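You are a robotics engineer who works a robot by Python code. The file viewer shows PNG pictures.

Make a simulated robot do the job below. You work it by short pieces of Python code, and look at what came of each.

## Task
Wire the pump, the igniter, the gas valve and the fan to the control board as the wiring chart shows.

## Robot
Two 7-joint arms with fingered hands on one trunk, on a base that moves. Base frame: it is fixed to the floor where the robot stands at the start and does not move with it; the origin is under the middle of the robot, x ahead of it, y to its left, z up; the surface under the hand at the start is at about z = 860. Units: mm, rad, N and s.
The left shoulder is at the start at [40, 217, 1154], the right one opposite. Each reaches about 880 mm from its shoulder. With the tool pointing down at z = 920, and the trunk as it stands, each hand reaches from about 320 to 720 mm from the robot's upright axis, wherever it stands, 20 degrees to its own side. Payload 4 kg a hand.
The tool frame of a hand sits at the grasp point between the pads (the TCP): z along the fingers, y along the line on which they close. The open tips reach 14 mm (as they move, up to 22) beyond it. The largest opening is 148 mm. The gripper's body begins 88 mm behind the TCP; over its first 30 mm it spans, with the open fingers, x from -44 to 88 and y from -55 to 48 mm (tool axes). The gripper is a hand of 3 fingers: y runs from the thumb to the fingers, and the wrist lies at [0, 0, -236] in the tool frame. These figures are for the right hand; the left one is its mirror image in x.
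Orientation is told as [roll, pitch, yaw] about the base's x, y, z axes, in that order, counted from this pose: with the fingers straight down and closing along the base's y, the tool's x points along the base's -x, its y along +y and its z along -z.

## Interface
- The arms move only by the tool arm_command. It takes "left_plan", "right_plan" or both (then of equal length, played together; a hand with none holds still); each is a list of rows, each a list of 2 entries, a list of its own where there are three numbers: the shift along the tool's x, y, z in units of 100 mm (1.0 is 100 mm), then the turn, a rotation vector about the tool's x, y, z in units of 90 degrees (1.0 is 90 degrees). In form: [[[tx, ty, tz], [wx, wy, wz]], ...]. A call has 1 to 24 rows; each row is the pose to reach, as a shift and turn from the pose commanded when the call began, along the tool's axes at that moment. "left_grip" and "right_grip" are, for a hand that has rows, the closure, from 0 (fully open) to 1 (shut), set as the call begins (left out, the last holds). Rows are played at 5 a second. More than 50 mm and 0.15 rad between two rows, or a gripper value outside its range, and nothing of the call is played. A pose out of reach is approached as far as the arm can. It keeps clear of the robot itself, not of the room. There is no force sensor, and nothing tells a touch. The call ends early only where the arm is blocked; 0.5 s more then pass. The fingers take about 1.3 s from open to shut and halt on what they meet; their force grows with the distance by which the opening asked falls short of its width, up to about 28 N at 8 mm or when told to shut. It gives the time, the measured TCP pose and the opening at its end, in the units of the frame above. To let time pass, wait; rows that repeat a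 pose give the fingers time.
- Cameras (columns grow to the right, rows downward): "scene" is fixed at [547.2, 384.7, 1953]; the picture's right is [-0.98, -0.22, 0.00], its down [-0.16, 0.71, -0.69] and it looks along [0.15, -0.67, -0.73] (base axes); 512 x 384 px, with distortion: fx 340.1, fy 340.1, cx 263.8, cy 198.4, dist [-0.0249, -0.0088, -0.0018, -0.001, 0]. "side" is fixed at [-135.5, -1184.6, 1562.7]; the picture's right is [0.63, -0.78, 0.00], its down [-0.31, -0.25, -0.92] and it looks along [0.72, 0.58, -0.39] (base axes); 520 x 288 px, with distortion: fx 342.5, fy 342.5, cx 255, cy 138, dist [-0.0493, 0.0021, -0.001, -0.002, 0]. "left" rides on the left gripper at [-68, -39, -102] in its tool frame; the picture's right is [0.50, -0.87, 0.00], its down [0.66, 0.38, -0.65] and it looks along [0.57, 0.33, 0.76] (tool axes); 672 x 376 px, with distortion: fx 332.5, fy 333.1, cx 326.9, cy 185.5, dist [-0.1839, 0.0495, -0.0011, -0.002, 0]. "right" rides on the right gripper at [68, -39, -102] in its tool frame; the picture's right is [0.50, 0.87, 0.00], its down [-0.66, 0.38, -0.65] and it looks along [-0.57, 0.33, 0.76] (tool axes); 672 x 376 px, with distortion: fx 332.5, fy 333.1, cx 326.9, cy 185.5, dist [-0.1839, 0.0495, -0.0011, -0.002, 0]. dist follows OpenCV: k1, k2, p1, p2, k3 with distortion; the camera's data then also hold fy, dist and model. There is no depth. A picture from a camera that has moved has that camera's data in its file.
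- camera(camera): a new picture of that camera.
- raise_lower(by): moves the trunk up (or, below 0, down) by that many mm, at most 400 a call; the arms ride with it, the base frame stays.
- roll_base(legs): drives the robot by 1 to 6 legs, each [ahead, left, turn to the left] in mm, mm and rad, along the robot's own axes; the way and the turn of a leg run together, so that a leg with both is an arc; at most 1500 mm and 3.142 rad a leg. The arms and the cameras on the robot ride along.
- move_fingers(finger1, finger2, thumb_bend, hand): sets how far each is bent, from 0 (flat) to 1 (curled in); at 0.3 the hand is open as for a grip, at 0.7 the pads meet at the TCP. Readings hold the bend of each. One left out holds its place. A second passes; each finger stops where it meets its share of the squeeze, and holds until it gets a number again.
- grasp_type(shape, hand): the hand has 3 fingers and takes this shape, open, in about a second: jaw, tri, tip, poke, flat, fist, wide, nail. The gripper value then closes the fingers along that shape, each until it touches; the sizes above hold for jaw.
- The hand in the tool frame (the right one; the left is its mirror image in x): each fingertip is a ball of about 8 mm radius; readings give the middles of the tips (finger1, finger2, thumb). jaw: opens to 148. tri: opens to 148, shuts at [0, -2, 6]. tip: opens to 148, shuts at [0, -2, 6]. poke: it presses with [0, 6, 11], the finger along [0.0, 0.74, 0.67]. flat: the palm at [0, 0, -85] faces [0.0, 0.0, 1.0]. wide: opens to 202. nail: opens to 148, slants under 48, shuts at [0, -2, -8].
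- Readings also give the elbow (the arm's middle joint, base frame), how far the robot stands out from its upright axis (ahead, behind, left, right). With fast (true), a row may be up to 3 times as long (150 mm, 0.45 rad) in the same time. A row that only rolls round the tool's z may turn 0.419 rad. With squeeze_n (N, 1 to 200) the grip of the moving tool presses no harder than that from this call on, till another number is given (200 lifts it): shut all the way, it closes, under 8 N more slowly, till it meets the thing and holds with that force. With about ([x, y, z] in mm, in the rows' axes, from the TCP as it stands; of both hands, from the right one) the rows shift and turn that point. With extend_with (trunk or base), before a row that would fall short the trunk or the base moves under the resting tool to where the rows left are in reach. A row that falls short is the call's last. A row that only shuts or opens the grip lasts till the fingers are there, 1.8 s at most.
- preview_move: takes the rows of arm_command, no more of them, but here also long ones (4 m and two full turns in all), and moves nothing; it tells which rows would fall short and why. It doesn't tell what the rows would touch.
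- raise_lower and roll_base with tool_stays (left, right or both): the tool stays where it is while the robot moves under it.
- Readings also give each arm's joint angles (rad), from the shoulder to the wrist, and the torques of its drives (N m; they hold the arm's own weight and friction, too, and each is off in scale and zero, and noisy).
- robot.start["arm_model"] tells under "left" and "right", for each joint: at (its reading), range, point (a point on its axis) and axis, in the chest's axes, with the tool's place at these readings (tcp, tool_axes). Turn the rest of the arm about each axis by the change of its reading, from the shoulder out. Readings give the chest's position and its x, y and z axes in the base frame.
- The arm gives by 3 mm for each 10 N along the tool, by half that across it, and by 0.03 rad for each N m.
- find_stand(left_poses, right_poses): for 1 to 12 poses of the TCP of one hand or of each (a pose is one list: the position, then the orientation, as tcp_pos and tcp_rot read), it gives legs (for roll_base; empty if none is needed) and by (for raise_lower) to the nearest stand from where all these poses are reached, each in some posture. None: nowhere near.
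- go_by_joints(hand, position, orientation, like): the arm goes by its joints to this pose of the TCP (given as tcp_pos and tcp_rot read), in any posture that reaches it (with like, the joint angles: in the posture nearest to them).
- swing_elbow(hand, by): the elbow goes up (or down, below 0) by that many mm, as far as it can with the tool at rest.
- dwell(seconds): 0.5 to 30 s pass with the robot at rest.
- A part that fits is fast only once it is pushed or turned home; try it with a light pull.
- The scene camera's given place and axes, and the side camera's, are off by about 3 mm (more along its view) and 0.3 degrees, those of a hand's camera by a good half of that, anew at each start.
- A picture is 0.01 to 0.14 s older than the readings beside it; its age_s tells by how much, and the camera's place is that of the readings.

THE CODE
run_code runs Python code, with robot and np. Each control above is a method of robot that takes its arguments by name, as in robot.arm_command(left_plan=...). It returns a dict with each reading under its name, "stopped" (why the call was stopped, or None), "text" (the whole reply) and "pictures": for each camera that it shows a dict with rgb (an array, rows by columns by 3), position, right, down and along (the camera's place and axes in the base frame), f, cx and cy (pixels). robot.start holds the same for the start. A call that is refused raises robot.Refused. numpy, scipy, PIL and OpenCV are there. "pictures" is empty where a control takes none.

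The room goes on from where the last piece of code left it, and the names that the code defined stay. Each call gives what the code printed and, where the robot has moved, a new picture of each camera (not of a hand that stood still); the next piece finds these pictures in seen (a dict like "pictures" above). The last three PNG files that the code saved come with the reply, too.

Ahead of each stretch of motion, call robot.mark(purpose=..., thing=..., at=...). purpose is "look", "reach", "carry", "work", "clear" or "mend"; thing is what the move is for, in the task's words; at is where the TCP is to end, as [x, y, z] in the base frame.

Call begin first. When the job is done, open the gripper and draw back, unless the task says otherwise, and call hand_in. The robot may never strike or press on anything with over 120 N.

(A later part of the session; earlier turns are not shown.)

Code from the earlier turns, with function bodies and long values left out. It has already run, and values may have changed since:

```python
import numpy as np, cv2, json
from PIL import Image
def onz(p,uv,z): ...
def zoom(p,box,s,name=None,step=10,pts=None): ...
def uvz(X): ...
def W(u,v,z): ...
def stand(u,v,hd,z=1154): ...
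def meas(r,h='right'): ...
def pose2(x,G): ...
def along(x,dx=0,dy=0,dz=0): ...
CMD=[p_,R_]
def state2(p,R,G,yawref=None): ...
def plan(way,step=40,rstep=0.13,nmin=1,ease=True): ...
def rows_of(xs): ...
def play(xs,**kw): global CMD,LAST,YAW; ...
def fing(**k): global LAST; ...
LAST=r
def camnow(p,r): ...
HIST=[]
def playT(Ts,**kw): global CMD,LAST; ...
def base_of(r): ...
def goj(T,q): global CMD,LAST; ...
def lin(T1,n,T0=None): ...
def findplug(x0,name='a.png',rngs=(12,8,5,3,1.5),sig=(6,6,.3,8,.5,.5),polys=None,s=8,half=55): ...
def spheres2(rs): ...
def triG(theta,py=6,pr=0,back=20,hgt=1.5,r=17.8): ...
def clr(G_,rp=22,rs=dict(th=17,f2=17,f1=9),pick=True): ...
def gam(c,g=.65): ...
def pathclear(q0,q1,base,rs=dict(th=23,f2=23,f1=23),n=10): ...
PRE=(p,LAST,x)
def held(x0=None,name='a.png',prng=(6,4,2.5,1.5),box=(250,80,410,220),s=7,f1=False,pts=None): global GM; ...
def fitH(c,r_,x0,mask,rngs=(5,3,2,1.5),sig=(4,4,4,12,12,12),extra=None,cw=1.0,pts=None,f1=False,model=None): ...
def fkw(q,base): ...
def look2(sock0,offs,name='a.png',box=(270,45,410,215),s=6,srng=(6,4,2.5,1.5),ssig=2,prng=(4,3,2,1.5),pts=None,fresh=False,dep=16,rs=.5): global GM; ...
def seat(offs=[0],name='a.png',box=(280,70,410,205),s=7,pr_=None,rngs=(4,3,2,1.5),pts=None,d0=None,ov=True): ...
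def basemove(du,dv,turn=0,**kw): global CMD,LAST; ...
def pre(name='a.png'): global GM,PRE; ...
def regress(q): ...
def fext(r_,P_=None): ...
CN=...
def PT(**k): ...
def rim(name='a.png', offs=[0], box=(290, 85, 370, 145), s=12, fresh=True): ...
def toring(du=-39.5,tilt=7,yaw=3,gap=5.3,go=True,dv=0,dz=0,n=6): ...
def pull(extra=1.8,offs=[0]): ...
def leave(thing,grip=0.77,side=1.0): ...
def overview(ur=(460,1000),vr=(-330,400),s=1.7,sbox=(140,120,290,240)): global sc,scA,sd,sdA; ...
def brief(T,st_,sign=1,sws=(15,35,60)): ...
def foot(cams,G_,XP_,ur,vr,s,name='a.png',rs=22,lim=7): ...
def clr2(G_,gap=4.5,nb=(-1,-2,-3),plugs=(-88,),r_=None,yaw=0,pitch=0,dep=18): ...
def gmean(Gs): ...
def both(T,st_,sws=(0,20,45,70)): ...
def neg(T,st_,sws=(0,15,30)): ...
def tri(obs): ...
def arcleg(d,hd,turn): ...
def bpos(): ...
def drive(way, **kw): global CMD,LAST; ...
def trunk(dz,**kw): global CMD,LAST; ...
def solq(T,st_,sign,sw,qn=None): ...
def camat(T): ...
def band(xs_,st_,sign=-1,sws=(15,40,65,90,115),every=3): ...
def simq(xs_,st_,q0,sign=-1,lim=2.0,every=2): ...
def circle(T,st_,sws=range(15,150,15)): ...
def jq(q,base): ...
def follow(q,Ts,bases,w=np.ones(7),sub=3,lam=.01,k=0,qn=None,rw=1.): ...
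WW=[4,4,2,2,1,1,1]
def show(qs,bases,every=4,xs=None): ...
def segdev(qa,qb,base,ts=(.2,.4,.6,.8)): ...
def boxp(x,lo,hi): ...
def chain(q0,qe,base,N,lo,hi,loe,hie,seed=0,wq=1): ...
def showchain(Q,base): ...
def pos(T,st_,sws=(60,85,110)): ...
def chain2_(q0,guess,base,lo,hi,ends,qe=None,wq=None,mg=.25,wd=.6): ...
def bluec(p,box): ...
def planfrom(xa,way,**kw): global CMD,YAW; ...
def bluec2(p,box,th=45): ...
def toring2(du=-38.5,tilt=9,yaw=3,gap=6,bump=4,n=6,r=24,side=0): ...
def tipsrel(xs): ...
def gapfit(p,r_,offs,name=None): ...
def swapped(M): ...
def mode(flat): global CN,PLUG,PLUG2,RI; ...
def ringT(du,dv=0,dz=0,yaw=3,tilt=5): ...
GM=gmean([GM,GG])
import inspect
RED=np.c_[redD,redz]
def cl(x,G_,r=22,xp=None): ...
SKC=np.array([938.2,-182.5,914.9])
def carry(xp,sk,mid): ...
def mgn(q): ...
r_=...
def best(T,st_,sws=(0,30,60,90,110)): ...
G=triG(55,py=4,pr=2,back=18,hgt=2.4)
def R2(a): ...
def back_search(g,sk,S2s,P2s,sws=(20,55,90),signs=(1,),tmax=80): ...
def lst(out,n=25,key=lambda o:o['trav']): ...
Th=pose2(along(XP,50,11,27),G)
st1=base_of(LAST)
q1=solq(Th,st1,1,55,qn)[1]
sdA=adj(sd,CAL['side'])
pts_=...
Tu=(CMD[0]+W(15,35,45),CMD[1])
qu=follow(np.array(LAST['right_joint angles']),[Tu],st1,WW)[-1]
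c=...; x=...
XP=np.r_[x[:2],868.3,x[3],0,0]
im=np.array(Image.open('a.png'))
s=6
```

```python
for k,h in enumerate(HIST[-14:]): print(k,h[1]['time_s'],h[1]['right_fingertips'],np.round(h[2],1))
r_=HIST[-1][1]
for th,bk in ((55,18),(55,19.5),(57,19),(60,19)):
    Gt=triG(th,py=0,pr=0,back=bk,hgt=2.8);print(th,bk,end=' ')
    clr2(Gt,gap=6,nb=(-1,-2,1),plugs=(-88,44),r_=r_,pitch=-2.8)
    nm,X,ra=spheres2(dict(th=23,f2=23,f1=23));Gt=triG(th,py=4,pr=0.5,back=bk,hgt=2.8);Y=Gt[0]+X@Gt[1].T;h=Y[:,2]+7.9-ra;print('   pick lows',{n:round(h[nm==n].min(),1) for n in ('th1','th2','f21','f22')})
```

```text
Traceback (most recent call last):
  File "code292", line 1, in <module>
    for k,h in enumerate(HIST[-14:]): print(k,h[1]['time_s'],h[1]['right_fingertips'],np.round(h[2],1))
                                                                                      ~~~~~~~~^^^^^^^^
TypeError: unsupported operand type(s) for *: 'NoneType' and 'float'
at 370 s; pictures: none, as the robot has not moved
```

```python
for k,h in enumerate(HIST[-14:]): print(k,h[1]['time_s'],h[1]['right_fingertips'],None if h[2] is None else np.round(h[2],1))
r_=[h for h in HIST if h[2] is not None and abs(h[2][4]-90)<15][-1][1];print(r_['time_s'],r_['right_fingertips'])
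for th,bk in ((55,18),(55,19.5),(57,19),(60,19)):
    Gt=triG(th,py=0,pr=0,back=bk,hgt=2.8);print(th,bk,end=' ')
    clr2(Gt,gap=6,nb=(-1,-2,1),plugs=(-88,44),r_=r_,pitch=-2.8)
    nm,X,ra=spheres2(dict(th=23,f2=23,f1=23));Gt=triG(th,py=4,pr=0.5,back=bk,hgt=2.8);Y=Gt[0]+X@Gt[1].T;h=Y[:,2]+7.9-ra;print('   pick lows',{n:round(h[nm==n].min(),1) for n in ('th1','th2','f21','f22')})
```

```text
0 318.2 [[10.1, 5.0, 5.1], [-8.2, 4.0, 5.1], [-0.7, -8.3, 4.1]] None
1 330.3 [[5.5, 2.8, 2.1], [-9.9, 11.7, 6.3], [-0.3, -13.1, 6.2]] [ 694.3 -318.4  868.4  145.3   -3.7   -7.2]
2 337.1 [[10.1, 5.6, 6.0], [-8.5, 13.1, 5.2], [0.5, -11.4, 5.8]] [ 900.9 -412.9  925.     8.3   -2.7   -2.7]
3 337.1 [[10.1, 5.6, 6.0], [-8.5, 13.1, 5.2], [0.5, -11.4, 5.8]] [ 901.  -413.   925.2    9.1   -4.3   -4.7]
4 340.6 [[10.1, 5.6, 6.0], [-8.5, 13.1, 5.2], [0.5, -11.4, 5.8]] [ 921.5 -414.3  914.5   -0.2   -0.4   -0.6]
5 342.0 [[10.1, 5.6, 6.0], [-8.5, 13.1, 5.2], [0.5, -11.4, 5.8]] [ 926.8 -414.9  915.7   -0.    -0.    -0. ]
6 343.9 [[10.1, 5.6, 6.0], [-8.5, 13.1, 5.2], [-0.4, -10.9, 4.8]] None
7 345.1 [[10.1, 5.6, 6.0], [-8.5, 13.1, 5.2], [-0.4, -10.9, 4.8]] None
8 347.6 [[19.5, 11.5, 6.4], [-20.1, 11.9, 6.1], [0.5, -22.9, 5.9]] None
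9 349.8 [[8.0, 5.3, 3.1], [-6.7, 5.3, 4.3], [0.1, -10.8, 4.8]] None
10 351.6 [[6.0, 4.3, 3.2], [-8.3, 5.4, 5.3], [0.0, -11.1, 5.9]] None
11 353.1 [[6.0, 4.3, 3.2], [-8.9, 4.5, 4.9], [0.0, -11.1, 5.9]] None
12 354.9 [[4.9, 3.5, 2.1], [-10.7, 5.1, 7.0], [0.0, -11.1, 5.9]] None
13 356.0 [[6.8, 4.2, 3.4], [-11.1, 5.3, 6.2], [0.0, -11.1, 5.9]] None
305.0 [[10.1, 5.6, 4.8], [-7.9, 10.9, 4.7], [0.1, -14.3, 5.0]]
55 18 {'table': '6.8 wrist', 'own': '5.1 f12', 'board': '20.0 f11', 'nb': '2.0 f11', 'plug-88': '2.6 f10', 'boot-88': '1.7 f10', 'cord-88': '-7.1 f10', 'plug44': '32.8 th2', 'boot44': '37.8 th2', 'cord44': '40.5 f22'}
   pick lows {'th1': np.float64(0.3), 'th2': np.float64(0.3), 'f21': np.float64(0.9), 'f22': np.float64(0.7)}
55 19.5 {'table': '6.9 wrist', 'own': '6.5 f12', 'board': '21.5 f11', 'nb': '3.5 f11', 'plug-88': '3.2 f10', 'boot-88': '2.1 f10', 'cord-88': '-6.6 f10', 'plug44': '32.8 th2', 'boot44': '37.8 th2', 'cord44': '40.3 f22'}
   pick lows {'th1': np.float64(0.3), 'th2': np.float64(0.3), 'f21': np.float64(0.9), 'f22': np.float64(0.7)}
57 19 {'table': '7.1 wrist', 'own': '6.7 f12', 'board': '22.3 f11', 'nb': '4.3 f11', 'plug-88': '4.3 f10', 'boot-88': '3.4 f10', 'cord-88': '-5.9 f10', 'plug44': '32.8 th2', 'boot44': '37.8 th2', 'cord44': '40.3 f22'}
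   pick lows {'th1': np.float64(-0.3), 'th2': np.float64(-0.3), 'f21': np.float64(0.3), 'f22': np.float64(0.3)}
60 19 {'table': '7.4 wrist', 'own': '7.8 f12', 'board': '24.4 f11', 'nb': '6.4 f11', 'plug-88': '6.7 f10', 'boot-88': '6.1 f10', 'cord-88': '-3.8 f10', 'plug44': '32.9 th2', 'boot44': '37.9 th2', 'cord44': '40.1 f22'}
   pick lows {'th1': np.float64(-1.2), 'th2': np.float64(-1.2), 'f21': np.float64(-0.6), 'f22': np.float64(-0.6)}
at 370 s; pictures: none, as the robot has not moved
```

```python
G=triG(56,py=4,pr=0.3,back=19,hgt=2.8);YAW=XP[3]
robot.mark(purpose='reach',thing='green lead plug (for board socket D)',at=pose2(XP,G)[0].round(1).tolist())
way=[along(XP,*d) for d in [(58,13,17),(65,15,7),(66,15,2),(63,13,1),(56,8,1),(47,3,1),(37,0,1),(27,-.5,1),(17,-.5,1),(8,-.3,1),(2,0,1),(0,0,.8)]]
r=play(way);print(r['right_joint torques'])
x=pre()
```

```text
cmd [696.56 -22.59 869.1  -58.86   0.     0.  ] meas [696.23 -22.5  870.4  -58.79  -0.03  -0.22] 
  q [0.822, 0.237, -0.969, 1.063, 2.203, 2.173, -1.075] elbow [ 375.   -2. 1061.] tips [[20.4, 11.8, 6.9], [-20.2, 11.1, 5.9], [0.6, -23.4, 6.2]] t 372.7
[19.77, -0.17, 3.02, 5.68, -0.96, -0.22, 0.02]
bend [0.62, 0.62, 0.62] tips [[20.4, 11.8, 6.9], [-20.2, 11.1, 5.9], [0.6, -23.4, 6.2]] gap 40.3 t 373.2
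plug [697.05 -24.18 868.   -58.89  -0.03  -0.09] 118 0.37 hand [696.01 -22.48 870.2  -58.79  -0.03  -0.22]
tips [-2.1 -1.2 31.4] [-24.1 -19.6   2.7] [-20.7  20.5   2.9]
at 373 s; pictures: scene, right, side, a.png
```

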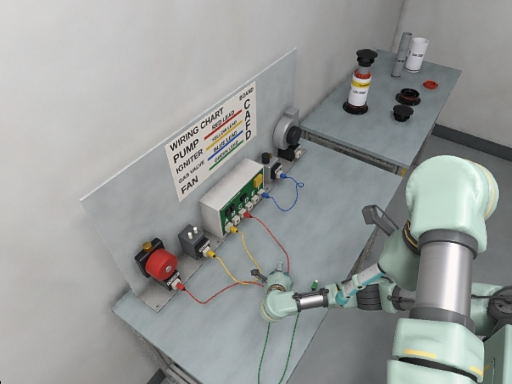

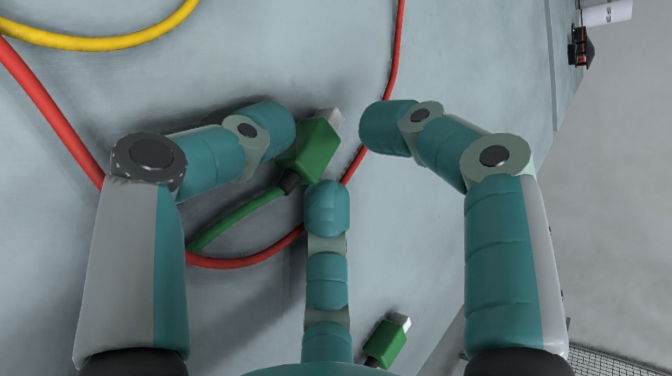

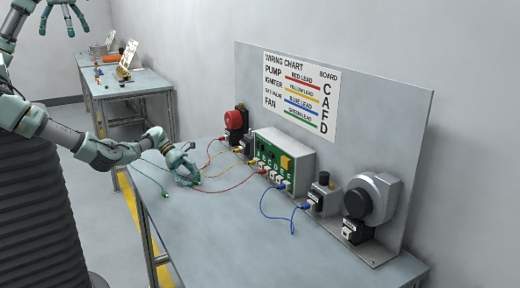

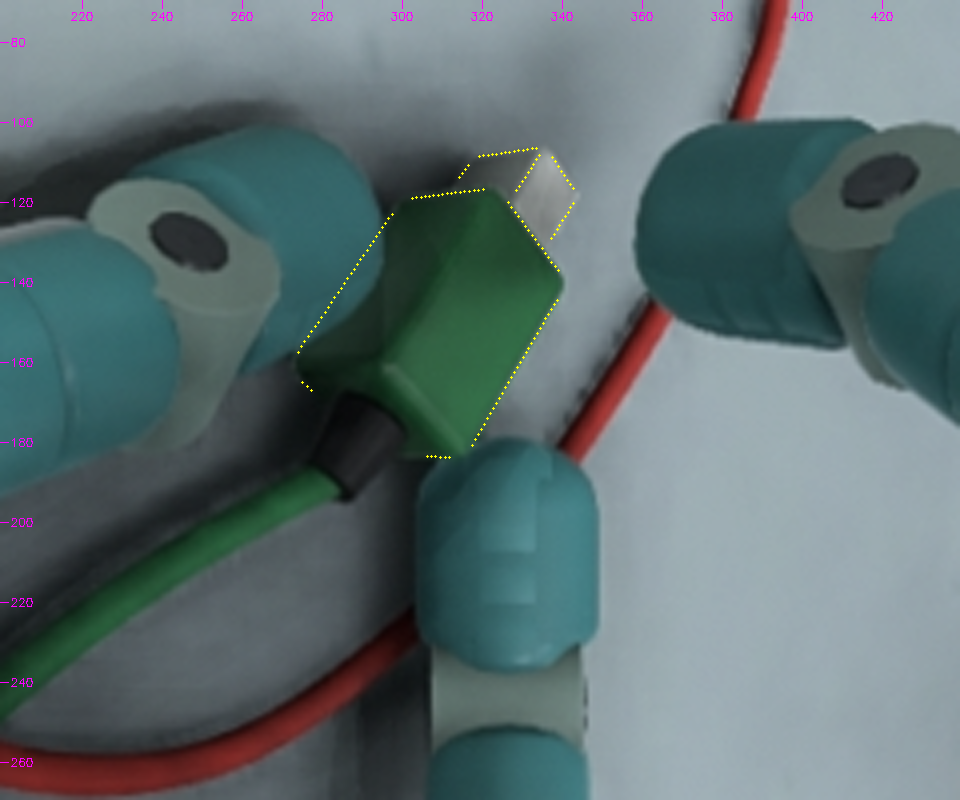

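```python
c=camnow(PRE[0],PRE[1])
xh=state2(*meas(LAST),G,YAW)
foot([c],G,xh,(610,750),(-90,80),7,rs=23);print()
print(uvz(CMD[0]-meas(LAST)[0]))
```

```text
f21 [640.    0.2 875.6] 6.8 | f21 [643.7  -3.4 873.5] 4.9 | f21 [647.5  -6.9 871.4] 2.9 | f22 [647.5  -6.9 871.4] 2.9 | f22 [650.9  -8.1 871.4] 2.9 | f22 [654.3  -9.3 871.3] 3.0 | f22 [657.6 -10.5 871.2] 3.0 | f22 [661.  -11.7 871.2] 3.0 | f22 [664.4 -12.9 871.1] 3.0 | f22 [667.8 -14.1 871. ] 3.0 | th1 [707.9  35.1 875.2] 6.4 | th1 [708.5  29.9 873.1] 4.4 | th1 [709.2  24.8 871. ] 2.5 | th2 [709.2  24.8 871. ] 2.5 | th2 [708.2  21.4 871. ] 2.5 | th2 [707.2  17.9 870.9] 2.6 | th2 [706.2  14.5 870.9] 2.6 | th2 [705.2  11.  870.9] 2.7 | th2 [704.2   7.6 870.8] 2.7 | th2 [703.2   4.2 870.8] 2.8 | 
[ 0.54 -0.06 -1.17]
at 373 s; pictures: a.png
```

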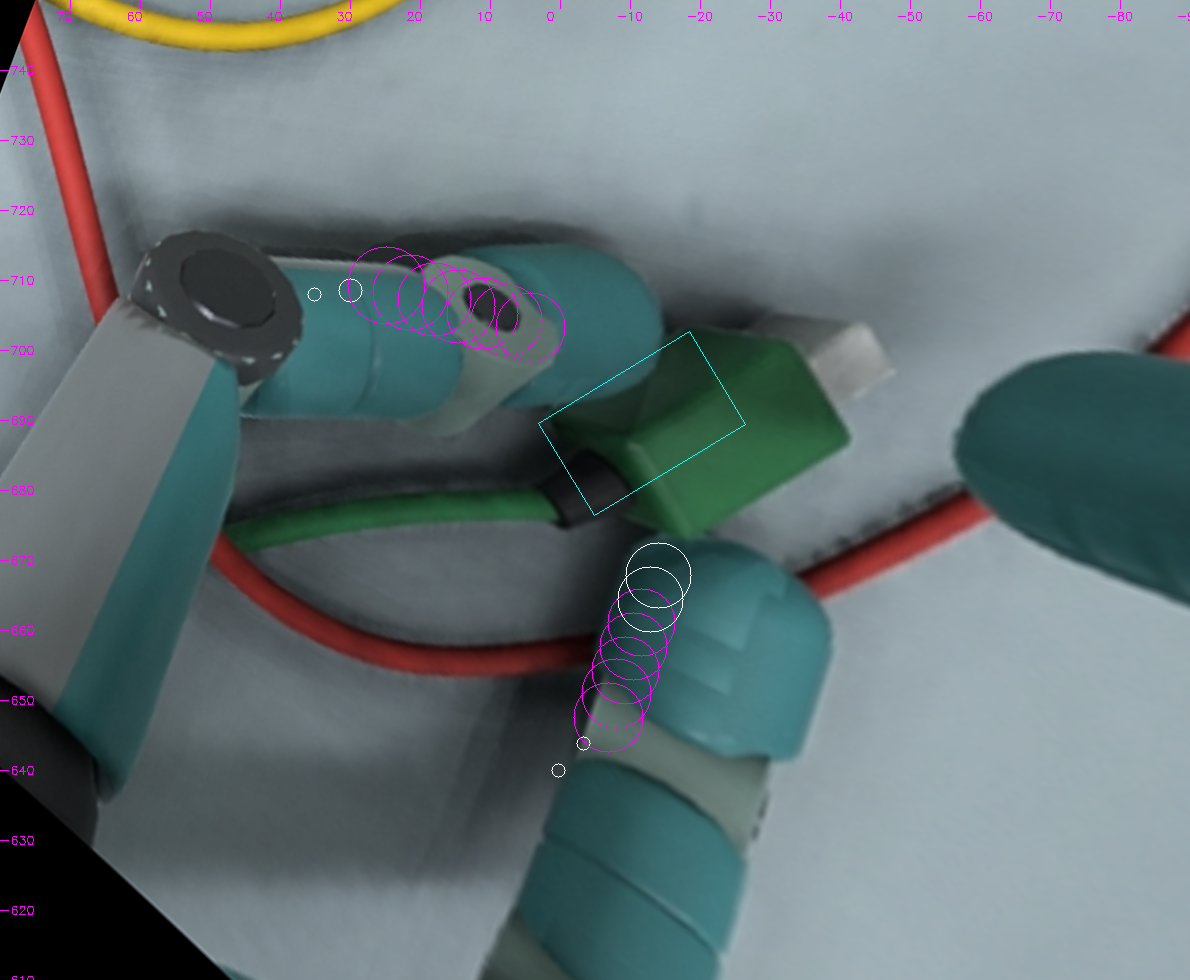

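```python
XP=np.r_[x[:2],869.1,x[3],0,0];xt=along(XP,1.4,0.3,0)
r=play([xt,xt,xt],right_grip=0.97,squeeze_n=14);print(r['right_joint torques'],r['right_opening'] if 'right_opening' in r else '')
xx,c=held(x0=np.r_[x[:3],x[3]-3,0,0])
```

```text
cmd [698.03 -25.22 869.1  -58.89   0.     0.  ] meas [697.84 -25.53 870.5  -58.79  -0.03  -0.22] 
  q [0.822, 0.239, -0.962, 1.059, 2.208, 2.162, -1.073] elbow [ 376.   -3. 1061.] tips [[2.8, 0.7, -1.0], [-9.5, 9.5, 4.2], [0.3, -13.6, 5.2]] t 374.3
[20.76, -0.14, 3.47, 5.07, -0.82, -0.35, 0.11] 17.6
plug [697.14 -24.93 870.94 -56.86  -4.77  -5.97] 70 0.28 [0.08 0.59 0.59 0.55 0.74 0.75] 
 handz [ 0.88 -0.05 -0.48] tips [-18.8   0.5  14.2] [-18.6 -12.6   5.1] [-16.6  12.4   4.1]
at 374 s; pictures: scene, right, side, a.png
```

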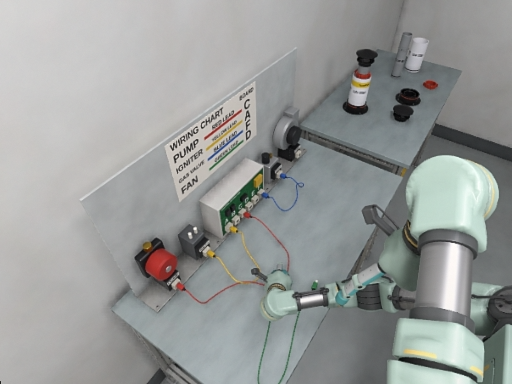

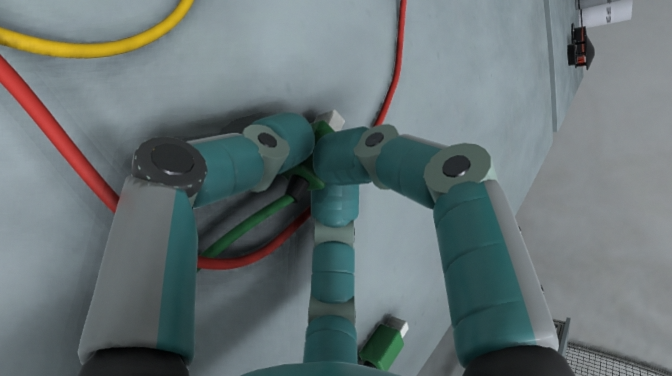

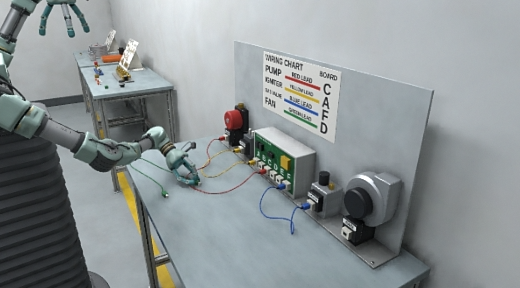

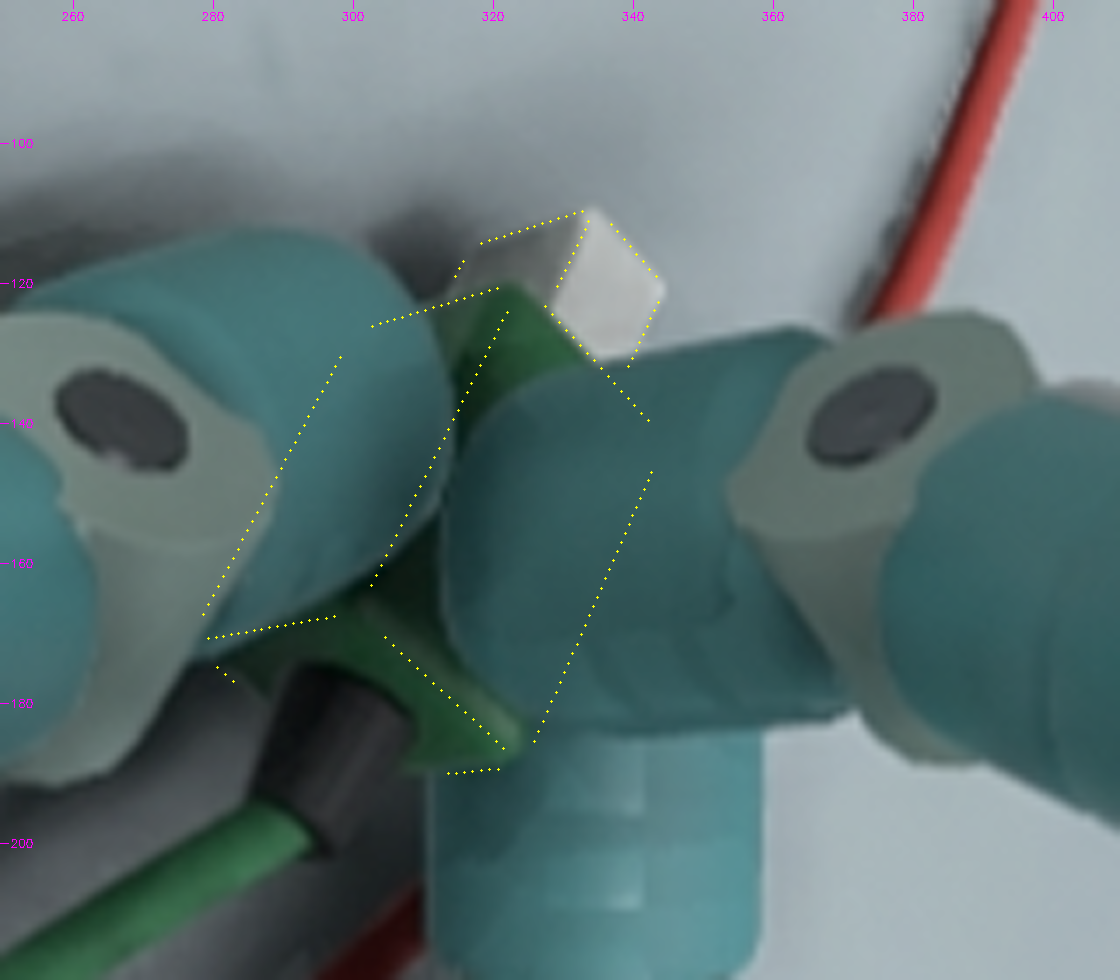

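```python
robot.mark(purpose='carry',thing='green lead plug to board socket D',at=W(*(SKC+[-25,0,0])).round(1).tolist())
fing(finger1=0.70)
r=play([along(xt,*d) for d in [(0,0,4),(2,0,14),(6,0,28),(12,0,40),(16,0,45)]])
xx,c=held(f1=True)
```

```text
bend [0.7, 0.68, 0.65] tips [[7.9, 3.7, 3.0], [-10.3, 9.0, 4.9], [0.4, -15.5, 4.3]] None
cmd [706.29 -38.92 914.1  -58.89   0.     0.  ] meas [705.05 -39.43 913.38 -58.65   0.03  -0.27] 
  q [0.874, 0.304, -0.967, 1.171, 2.18, 2.292, -1.211] elbow [ 387.  -26. 1080.] tips [[7.9, 3.7, 3.0], [-10.3, 9.0, 4.9], [0.4, -15.5, 4.3]] t 376.7
plug [705.21 -38.38 916.5  -57.78  -5.42  -5.79] 55 0.31 [0.08 0.43 0.49 0.48 0.75 1.13] 
 handz [ 0.88 -0.03 -0.48] tips [-12.3  -1.6  14.7] [-18.  -13.6   1.1] [-17.7  13.2   1.4]
at 377 s; pictures: scene, right, side, a.png
```

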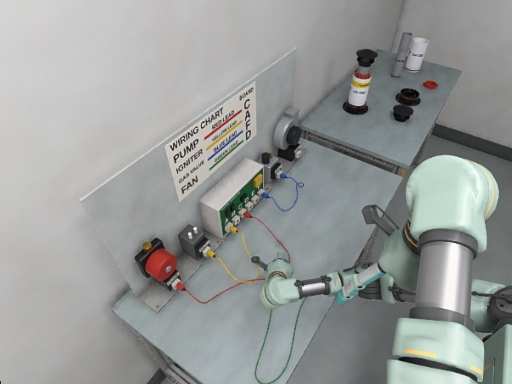

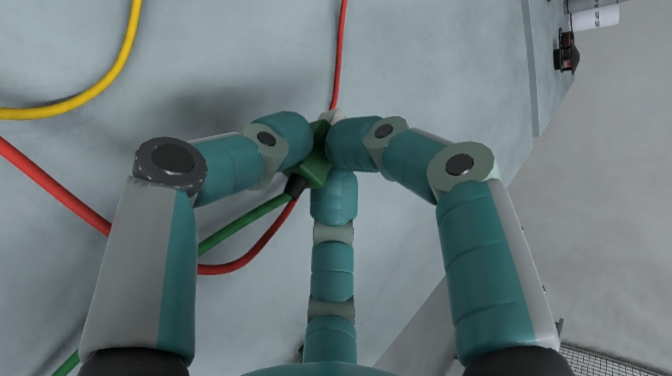

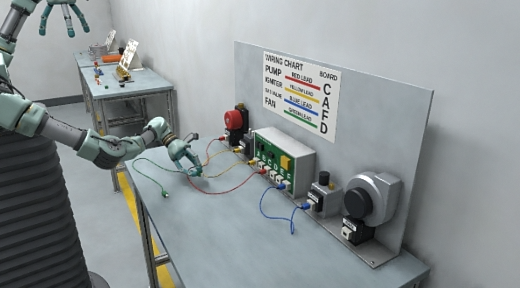

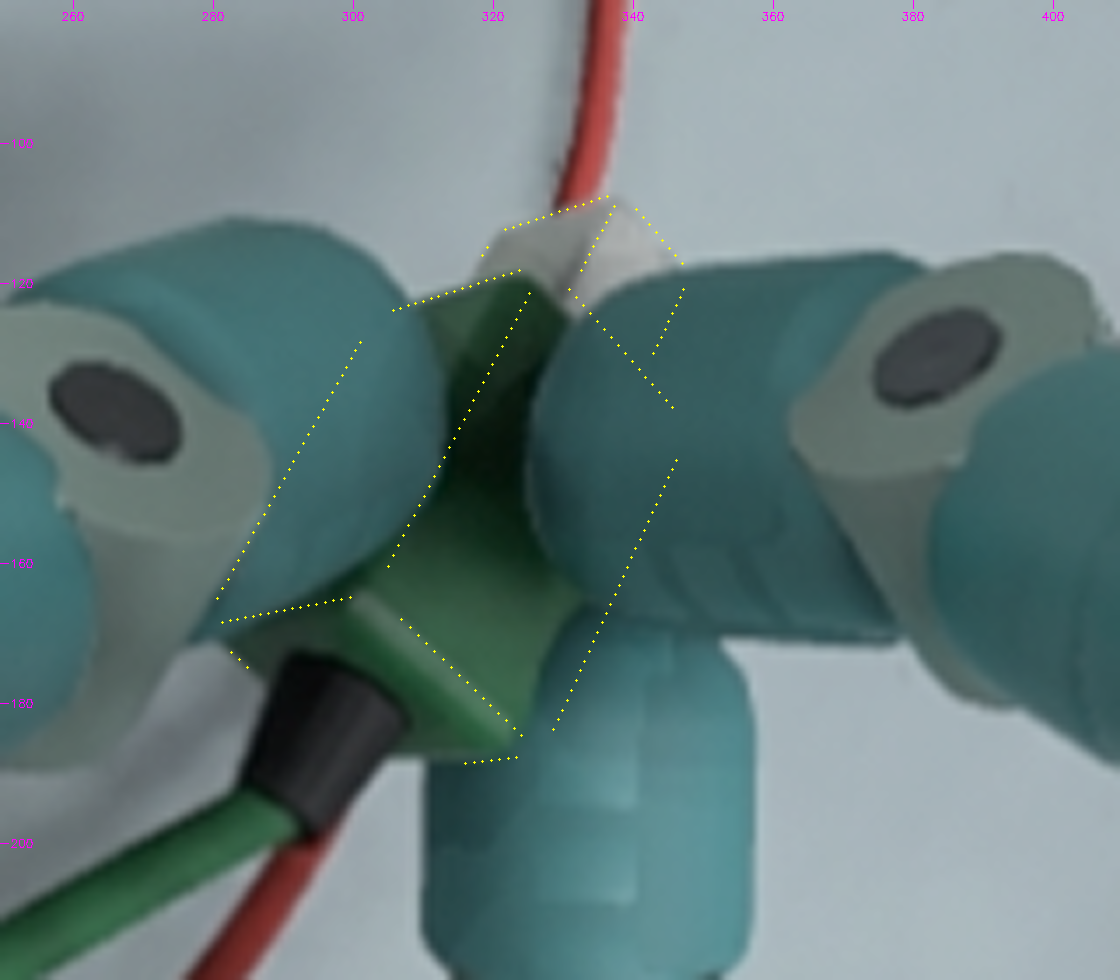

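```python
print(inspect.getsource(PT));print(CN);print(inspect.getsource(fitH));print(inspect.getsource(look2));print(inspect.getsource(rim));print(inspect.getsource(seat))
zoom(gam(c,.7),(270,95,360,205),11,'a.png')
```

```text
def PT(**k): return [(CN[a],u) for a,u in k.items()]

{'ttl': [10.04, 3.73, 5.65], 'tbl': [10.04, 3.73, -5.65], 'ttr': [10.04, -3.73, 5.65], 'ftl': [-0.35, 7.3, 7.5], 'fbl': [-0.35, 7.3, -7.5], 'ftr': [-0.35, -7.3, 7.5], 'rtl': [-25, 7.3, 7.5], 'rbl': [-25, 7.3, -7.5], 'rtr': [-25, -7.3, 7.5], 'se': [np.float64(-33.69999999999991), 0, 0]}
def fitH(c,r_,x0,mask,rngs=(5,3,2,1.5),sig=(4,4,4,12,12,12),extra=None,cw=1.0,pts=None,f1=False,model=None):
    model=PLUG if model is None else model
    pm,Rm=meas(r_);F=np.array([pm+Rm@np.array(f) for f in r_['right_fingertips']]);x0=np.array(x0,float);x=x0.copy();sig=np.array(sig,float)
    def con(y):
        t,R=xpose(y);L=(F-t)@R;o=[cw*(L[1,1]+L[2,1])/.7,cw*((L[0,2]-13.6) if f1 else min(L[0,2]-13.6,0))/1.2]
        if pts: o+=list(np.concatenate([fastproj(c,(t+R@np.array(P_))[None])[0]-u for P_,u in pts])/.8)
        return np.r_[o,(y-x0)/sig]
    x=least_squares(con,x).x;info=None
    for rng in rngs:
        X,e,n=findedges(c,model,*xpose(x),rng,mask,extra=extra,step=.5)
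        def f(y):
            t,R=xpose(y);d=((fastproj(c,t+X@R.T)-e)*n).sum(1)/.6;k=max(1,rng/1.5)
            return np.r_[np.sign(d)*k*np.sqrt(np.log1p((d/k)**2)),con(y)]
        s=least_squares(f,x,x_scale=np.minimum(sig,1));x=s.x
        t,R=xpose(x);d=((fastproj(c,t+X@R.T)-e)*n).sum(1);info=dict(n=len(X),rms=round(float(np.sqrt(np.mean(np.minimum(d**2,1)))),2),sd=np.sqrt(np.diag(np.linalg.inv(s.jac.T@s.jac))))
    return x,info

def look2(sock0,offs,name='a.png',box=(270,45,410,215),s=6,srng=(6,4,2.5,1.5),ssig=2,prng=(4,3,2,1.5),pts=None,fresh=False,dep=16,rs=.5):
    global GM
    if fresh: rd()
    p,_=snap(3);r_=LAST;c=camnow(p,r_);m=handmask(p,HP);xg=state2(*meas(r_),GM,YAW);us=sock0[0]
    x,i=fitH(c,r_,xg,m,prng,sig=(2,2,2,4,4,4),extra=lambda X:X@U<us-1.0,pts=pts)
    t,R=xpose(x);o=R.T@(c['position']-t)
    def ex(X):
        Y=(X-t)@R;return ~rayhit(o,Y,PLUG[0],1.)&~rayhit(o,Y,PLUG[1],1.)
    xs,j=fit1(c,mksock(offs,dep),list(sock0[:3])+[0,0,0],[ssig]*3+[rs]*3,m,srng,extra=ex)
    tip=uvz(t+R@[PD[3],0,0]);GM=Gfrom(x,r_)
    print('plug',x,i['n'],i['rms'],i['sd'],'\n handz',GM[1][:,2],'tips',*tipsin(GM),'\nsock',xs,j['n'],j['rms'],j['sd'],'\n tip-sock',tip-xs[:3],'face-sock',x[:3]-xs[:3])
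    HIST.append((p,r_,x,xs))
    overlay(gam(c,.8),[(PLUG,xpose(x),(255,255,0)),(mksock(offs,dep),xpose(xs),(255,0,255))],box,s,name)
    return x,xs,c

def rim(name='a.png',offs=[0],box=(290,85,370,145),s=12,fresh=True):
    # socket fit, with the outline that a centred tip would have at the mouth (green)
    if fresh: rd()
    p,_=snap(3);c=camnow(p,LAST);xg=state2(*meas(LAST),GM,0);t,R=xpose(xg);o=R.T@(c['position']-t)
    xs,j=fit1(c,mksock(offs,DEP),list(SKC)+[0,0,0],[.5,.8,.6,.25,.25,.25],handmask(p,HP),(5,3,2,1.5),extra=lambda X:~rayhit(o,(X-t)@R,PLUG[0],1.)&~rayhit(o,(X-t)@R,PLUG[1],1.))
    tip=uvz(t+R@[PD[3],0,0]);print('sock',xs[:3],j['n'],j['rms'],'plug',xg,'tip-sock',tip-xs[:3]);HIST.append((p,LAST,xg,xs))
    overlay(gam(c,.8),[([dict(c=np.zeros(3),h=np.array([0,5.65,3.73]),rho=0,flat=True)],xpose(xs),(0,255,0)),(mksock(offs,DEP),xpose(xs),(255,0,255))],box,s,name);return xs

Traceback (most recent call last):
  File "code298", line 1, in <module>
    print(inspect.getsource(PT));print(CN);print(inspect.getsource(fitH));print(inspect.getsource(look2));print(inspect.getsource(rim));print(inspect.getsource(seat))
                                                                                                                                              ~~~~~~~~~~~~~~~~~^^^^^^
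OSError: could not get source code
at 377 s; pictures: none, as the robot has not moved
```

```python
zoom(gam(c,.7),(270,95,360,205),11,'a.png')
```

```text
at 377 s; pictures: a.png
```

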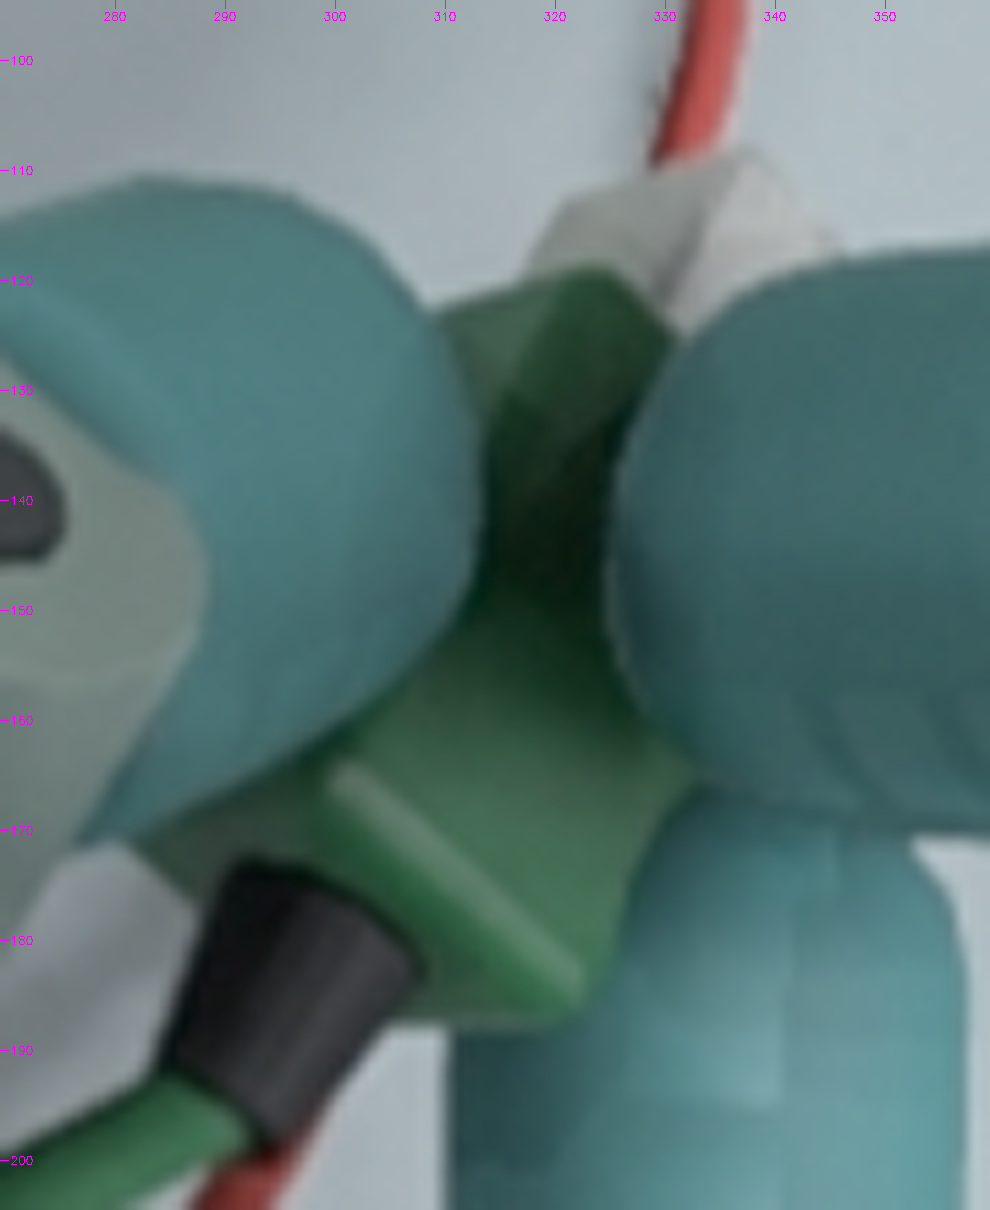

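```python
pts=PT(ttl=(337.3,107.8),tbl=(321.0,112.8),rtl=(299.5,165.5),rtr=(322.5,186.5),se=(289.3,195.5),ftl=(324,119))
xx,c=held(f1=True,pts=pts,prng=(2.5,1.5))
G=GM;xc=state2(*meas(LAST),G,YAW);print(xc)
clr2(G,gap=6,nb=(-1,-2,1),plugs=(-88,44),pitch=-2.8)
q0=np.array(LAST['right_joint angles'])
for s2 in [(140,-360,57),(140,-360,50),(140,-330,50),(120,-400,55)]:
    st2=stand(*s2,base_of(LAST)[3]);T=fkw(q0,st2);xa=state2(T[0],T[1],G,0);print(s2,xa.round())
    xs=planfrom(xa,[np.r_[SKC+[-85,5,10],0,80,-2.8],np.r_[SKC+[-38,0,0],0,90,-2.8]]);Ts=[pose2(x,G) for x in xs]
    Tin=pose2(np.r_[SKC+[-6,0,0],0,90,-2.8],G);Ts2=[Tin]+lin(ringT(-39,0,0,3,9),3,Tin)
    qs=follow(q0,Ts+Ts2,st2,WW);show(qs[:len(Ts)],st2,5);show(qs[len(Ts):],st2,3)
```

```text
plug [705.11 -38.85 915.64 -57.82  -6.03  -2.4 ] 56 0.46 [0.07 0.41 0.4  0.36 0.67 0.5 ] 
 handz [ 0.85 -0.02 -0.53] tips [-11.7  -1.6  16.3] [-18.2 -13.5   2.9] [-18.   13.3   3.4]
[705.11 -38.85 915.64 -57.82  -6.03  -2.4 ]
{'table': '9.9 wrist', 'own': '7.4 f12', 'board': '23.7 f11', 'nb': '5.7 f11', 'plug-88': '11.2 f10', 'boot-88': '9.9 f10', 'cord-88': '-6.8 f10', 'plug44': '28.5 f22', 'boot44': '33.5 f22', 'cord44': '35.5 f22'}
(140, -360, 57) [782. -18. 922.  -7.  -6.  -2.]
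   [782. -29. 922.  -7.  -2.  -2.] [ 0.8  0.4 -1.   1.3  2.2  2.3 -1.2] elbow [ 581. -275. 1073.] wrist [ 571.    4. 1066.]
   [ 796. -117.  924.   -2.   34.   -3.] [ 0.5  0.8 -0.8  1.9  2.3  1.9 -0.4] elbow [ 621. -458. 1055.] wrist [ 581. -181. 1049.]
   [ 836. -169.  925.   -0.   70.   -3.] [ 0.2  1.  -0.8  1.9  2.2  1.3  0.7] elbow [ 623. -556. 1084.] wrist [ 620. -295.  986.]
   [ 900. -183.  915.   -0.   90.   -3.] [ 0.2  0.9 -0.7  1.5  1.9  1.   1.5] elbow [ 616. -549. 1071.] wrist [ 682. -319.  928.]
   [ 932. -183.  915.   -0.   90.   -3.] [ 0.2  0.9 -0.7  1.4  1.9  0.9  1.6] elbow [ 620. -539. 1072.] wrist [ 714. -319.  928.]
   [ 915. -183.  914.  -29.   79.   -3.] [ 0.4  0.7 -0.7  1.4  2.   1.6  0.7] elbow [ 598. -456. 1030.] wrist [ 661. -195.  953.]
(140, -360, 50) [819. -98. 922. -14.  -6.  -2.]
   [ 819. -103.  922.  -13.   -2.   -2.] [ 0.8  0.3 -1.   1.3  2.2  2.3 -1.2] elbow [ 586. -323. 1074.] wrist [ 613.  -45. 1066.]
   [ 824. -139.  924.   -5.   31.   -3.] [ 0.5  0.7 -0.8  1.8  2.4  1.8 -0.5] elbow [ 601. -467. 1045.] wrist [ 606. -188. 1052.]
   [ 840. -167.  925.   -1.   64.   -3.] [ 0.3  0.8 -0.7  1.8  2.3  1.2  0.4] elbow [ 590. -559. 1049.] wrist [ 624. -287.  997.]
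   [ 900. -183.  915.   -0.   90.   -3.] [ 0.3  0.8 -0.7  1.4  1.9  0.8  1.4] elbow [ 577. -555. 1034.] wrist [ 682. -319.  928.]
   [ 932. -183.  915.   -0.   90.   -3.] [ 0.3  0.8 -0.6  1.3  1.8  0.7  1.5] elbow [ 584. -541. 1037.] wrist [ 714. -319.  928.]
   [ 915. -183.  914.  -29.   79.   -3.] [ 0.4  0.5 -0.7  1.3  2.   1.4  0.7] elbow [ 564. -451. 1011.] wrist [ 661. -195.  953.]
(140, -330, 50) [819. -68. 922. -14.  -6.  -2.]
   [819. -75. 922. -13.  -2.  -2.] [ 0.8  0.4 -1.   1.3  2.2  2.3 -1.2] elbow [ 587. -296. 1073.] wrist [ 613.  -18. 1066.]
   [ 824. -129.  924.   -5.   31.   -3.] [ 0.5  0.7 -0.8  1.8  2.4  1.8 -0.5] elbow [ 604. -456. 1049.] wrist [ 606. -177. 1052.]
   [ 840. -166.  925.   -1.   64.   -3.] [ 0.2  0.9 -0.7  1.8  2.3  1.2  0.5] elbow [ 592. -555. 1063.] wrist [ 624. -285.  997.]
   [ 900. -183.  915.   -0.   90.   -3.] [ 0.2  0.8 -0.7  1.5  1.8  0.8  1.5] elbow [ 579. -550. 1047.] wrist [ 682. -319.  928.]
   [ 932. -183.  915.   -0.   90.   -3.] [ 0.3  0.8 -0.7  1.3  1.8  0.7  1.6] elbow [ 586. -536. 1048.] wrist [ 714. -319.  928.]
   [ 915. -183.  914.  -29.   79.   -3.] [ 0.4  0.6 -0.7  1.4  2.   1.5  0.7] elbow [ 569. -451. 1014.] wrist [ 661. -195.  953.]
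(120, -400, 55) [773. -80. 922.  -9.  -6.  -2.]
   [774. -86. 922.  -9.  -2.  -2.] [ 0.8  0.3 -1.   1.3  2.2  2.3 -1.2] elbow [ 562. -326. 1073.] wrist [ 564.  -47. 1066.]
   [ 790. -136.  924.   -3.   34.   -3.] [ 0.5  0.7 -0.8  1.8  2.4  1.8 -0.4] elbow [ 590. -477. 1046.] wrist [ 574. -199. 1049.]
   [ 835. -170.  925.   -0.   69.   -3.] [ 0.3  0.8 -0.7  1.7  2.3  1.2  0.6] elbow [ 587. -566. 1053.] wrist [ 619. -296.  986.]
   [ 900. -183.  915.   -0.   90.   -3.] [ 0.3  0.8 -0.7  1.3  1.9  0.8  1.4] elbow [ 579. -553. 1040.] wrist [ 682. -319.  928.]
   [ 932. -183.  915.   -0.   90.   -3.] [ 0.3  0.8 -0.6  1.2  1.8  0.7  1.6] elbow [ 585. -538. 1044.] wrist [ 714. -319.  928.]
   [ 915. -183.  914.  -29.   79.   -3.] [ 0.5  0.5 -0.6  1.2  2.   1.4  0.8] elbow [ 562. -447. 1021.] wrist [ 661. -195.  953.]
at 377 s; pictures: a.png
```

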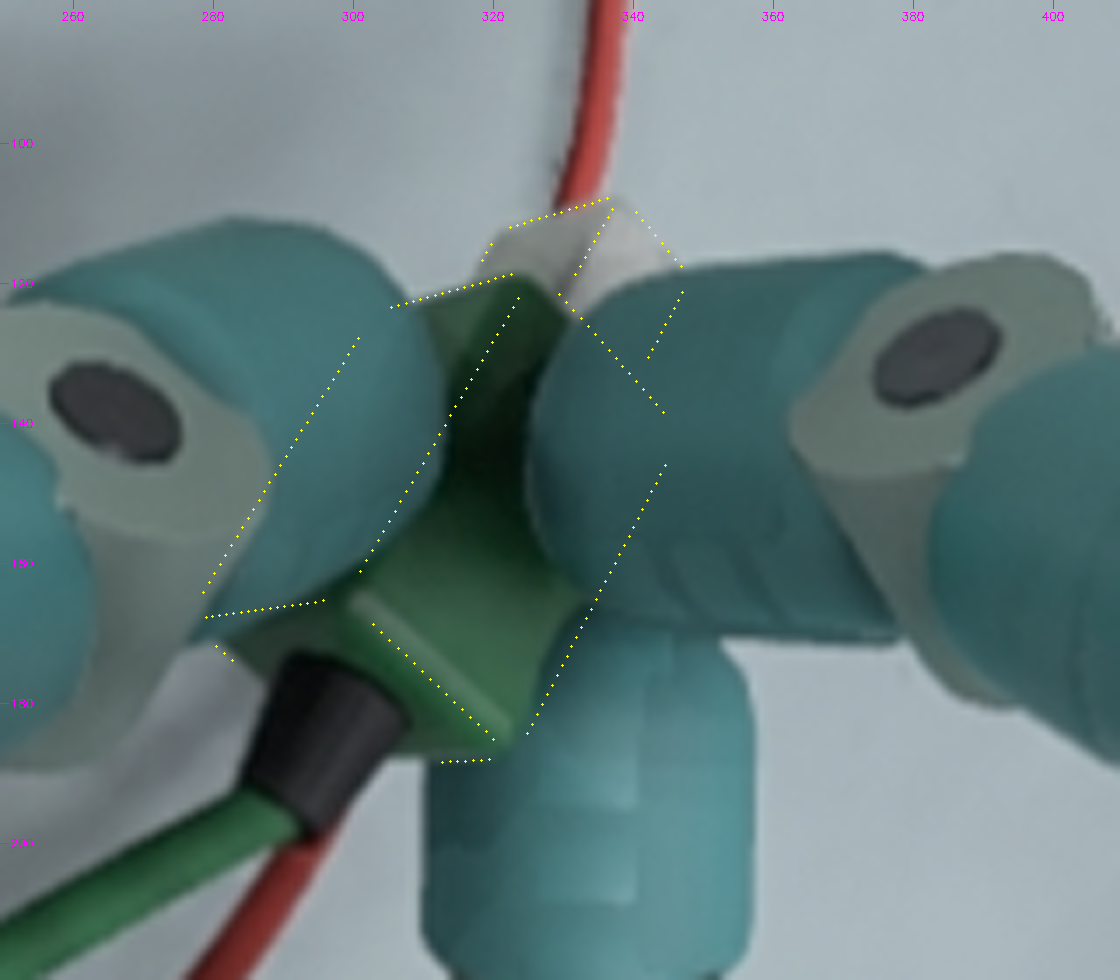

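```python
robot.mark(purpose='carry',thing='green lead plug to board socket D',at=pose2(np.r_[SKC+[-38,0,0],0,90,-2.8],G)[0].round(1).tolist())
r=drive([(125,-385,56)]);YAW=0
xx,c=held(f1=True,pts=None,prng=(3,2,1.5))
```

```text
base None [ 113.33 -372.6    55.36 1293.  ] tcp [749. -47. 929.] t 381.0
plug [767.39 -49.97 917.41 -10.18   1.29 -10.25] 48 0.48 [0.36 0.39 0.51 0.52 1.31 2.05] 
 handz [ 0.91 -0.06 -0.4 ] tips [-14.4   0.3  14.5] [-18.8 -13.3   1.9] [-18.9  13.2  -1. ]
at 381 s; pictures: scene, right, left, side, a.png
```

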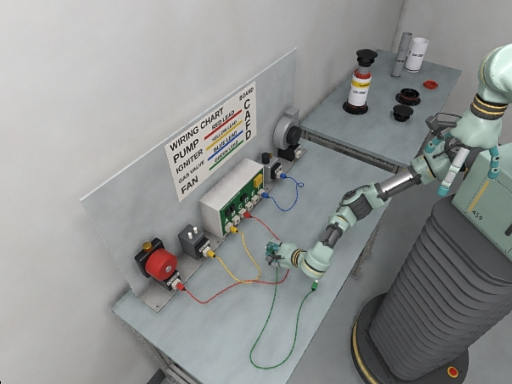

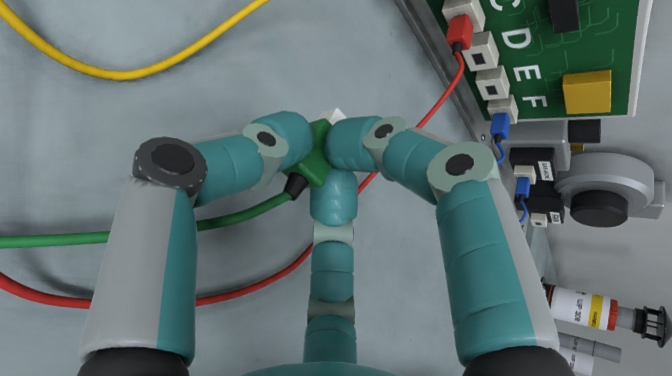

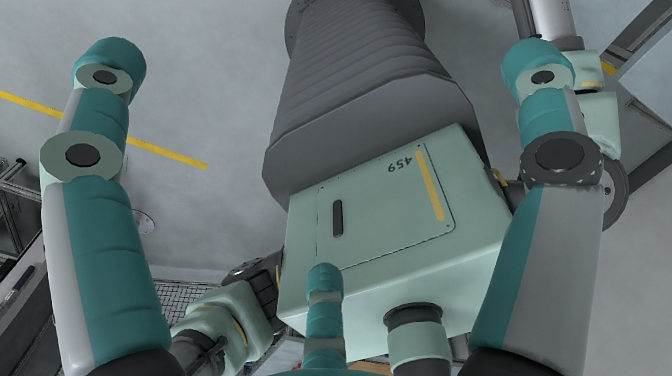

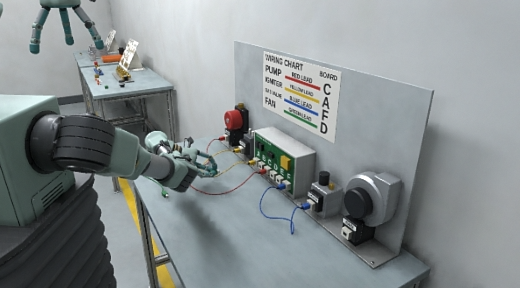

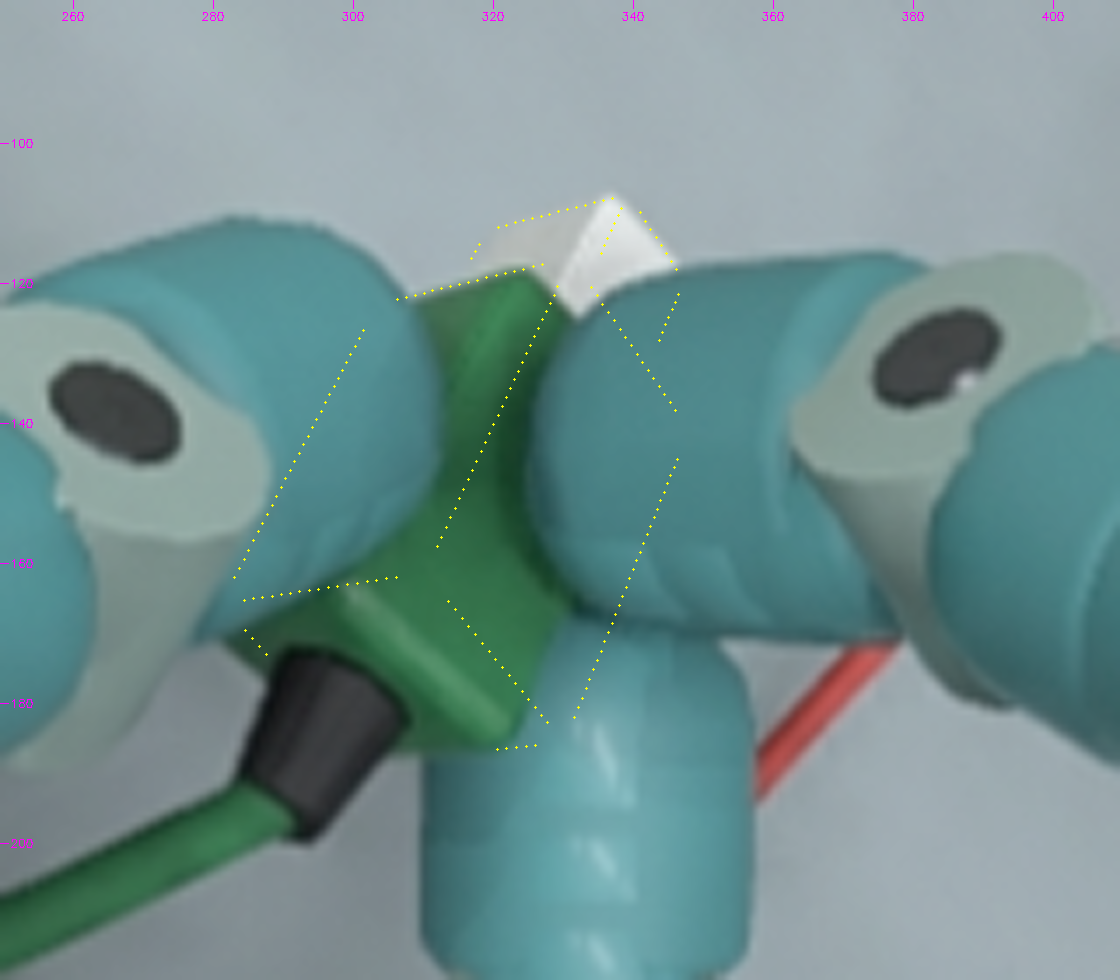

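```python
pts=PT(ttl=(337.0,107.2),tbl=(320.7,112.3),rtl=(299.0,164.6),rtr=(322.3,185.6),se=(289.0,195.3),ftl=(323.8,118.4))
GM=G;xx,c=held(f1=True,pts=pts,prng=(1.5,));G=GM
st2=base_of(LAST);q0=np.array(LAST['right_joint angles'])
xs=plan([np.r_[800,-125,948,-4,35,-2.5],np.r_[850,-176,936,0,76,-2.8],np.r_[SKC+[-38,0,1],0,90,-2.8]])
show(follow(q0,[pose2(x,G) for x in xs],st2,WW),st2,4);print(len(xs))
pv=robot.preview_move(right_plan=rows_of(xs));print(pv['text'][:300])
```

```text
plug [767.2  -49.9  916.67  -8.39  -9.    -2.82] 53 0.32 [0.29 0.33 0.41 0.35 0.77 0.51] 
 handz [ 0.85  0.   -0.53] tips [-12.2  -2.3  16.8] [-18.7 -13.4   2.7] [-18.3  13.2   4.7]
   [769. -57. 921.  -8.  -6.  -3.] [ 0.8  0.3 -1.   1.2  2.2  2.3 -1.2] elbow [ 555. -295. 1075.] wrist [ 560.  -16. 1066.]
   [ 788. -105.  945.   -5.   22.   -3.] [ 0.6  0.6 -0.8  1.7  2.3  2.  -0.7] elbow [ 589. -416. 1056.] wrist [ 570. -138. 1079.]
   [ 813. -146.  946.   -2.   49.   -3.] [ 0.4  0.8 -0.7  1.9  2.4  1.5  0.1] elbow [ 593. -520. 1063.] wrist [ 594. -242. 1042.]
   [ 852. -177.  935.    0.   77.   -3.] [ 0.2  0.9 -0.7  1.7  2.1  1.   1. ] elbow [ 582. -568. 1066.] wrist [ 634. -309.  974.]
   [ 900. -183.  916.   -0.   90.   -3.] [ 0.2  0.8 -0.6  1.4  1.8  0.9  1.6] elbow [ 573. -544. 1047.] wrist [ 681. -318.  924.]
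16
every row is in reach
right fingertips at the last pose, as now bent (base frame): [[754.0, -508.0, 913.0], [753.0, -492.0, 902.0], [754.0, -494.0, 928.0]]
at 381 s; pictures: scene, side, a.png
```

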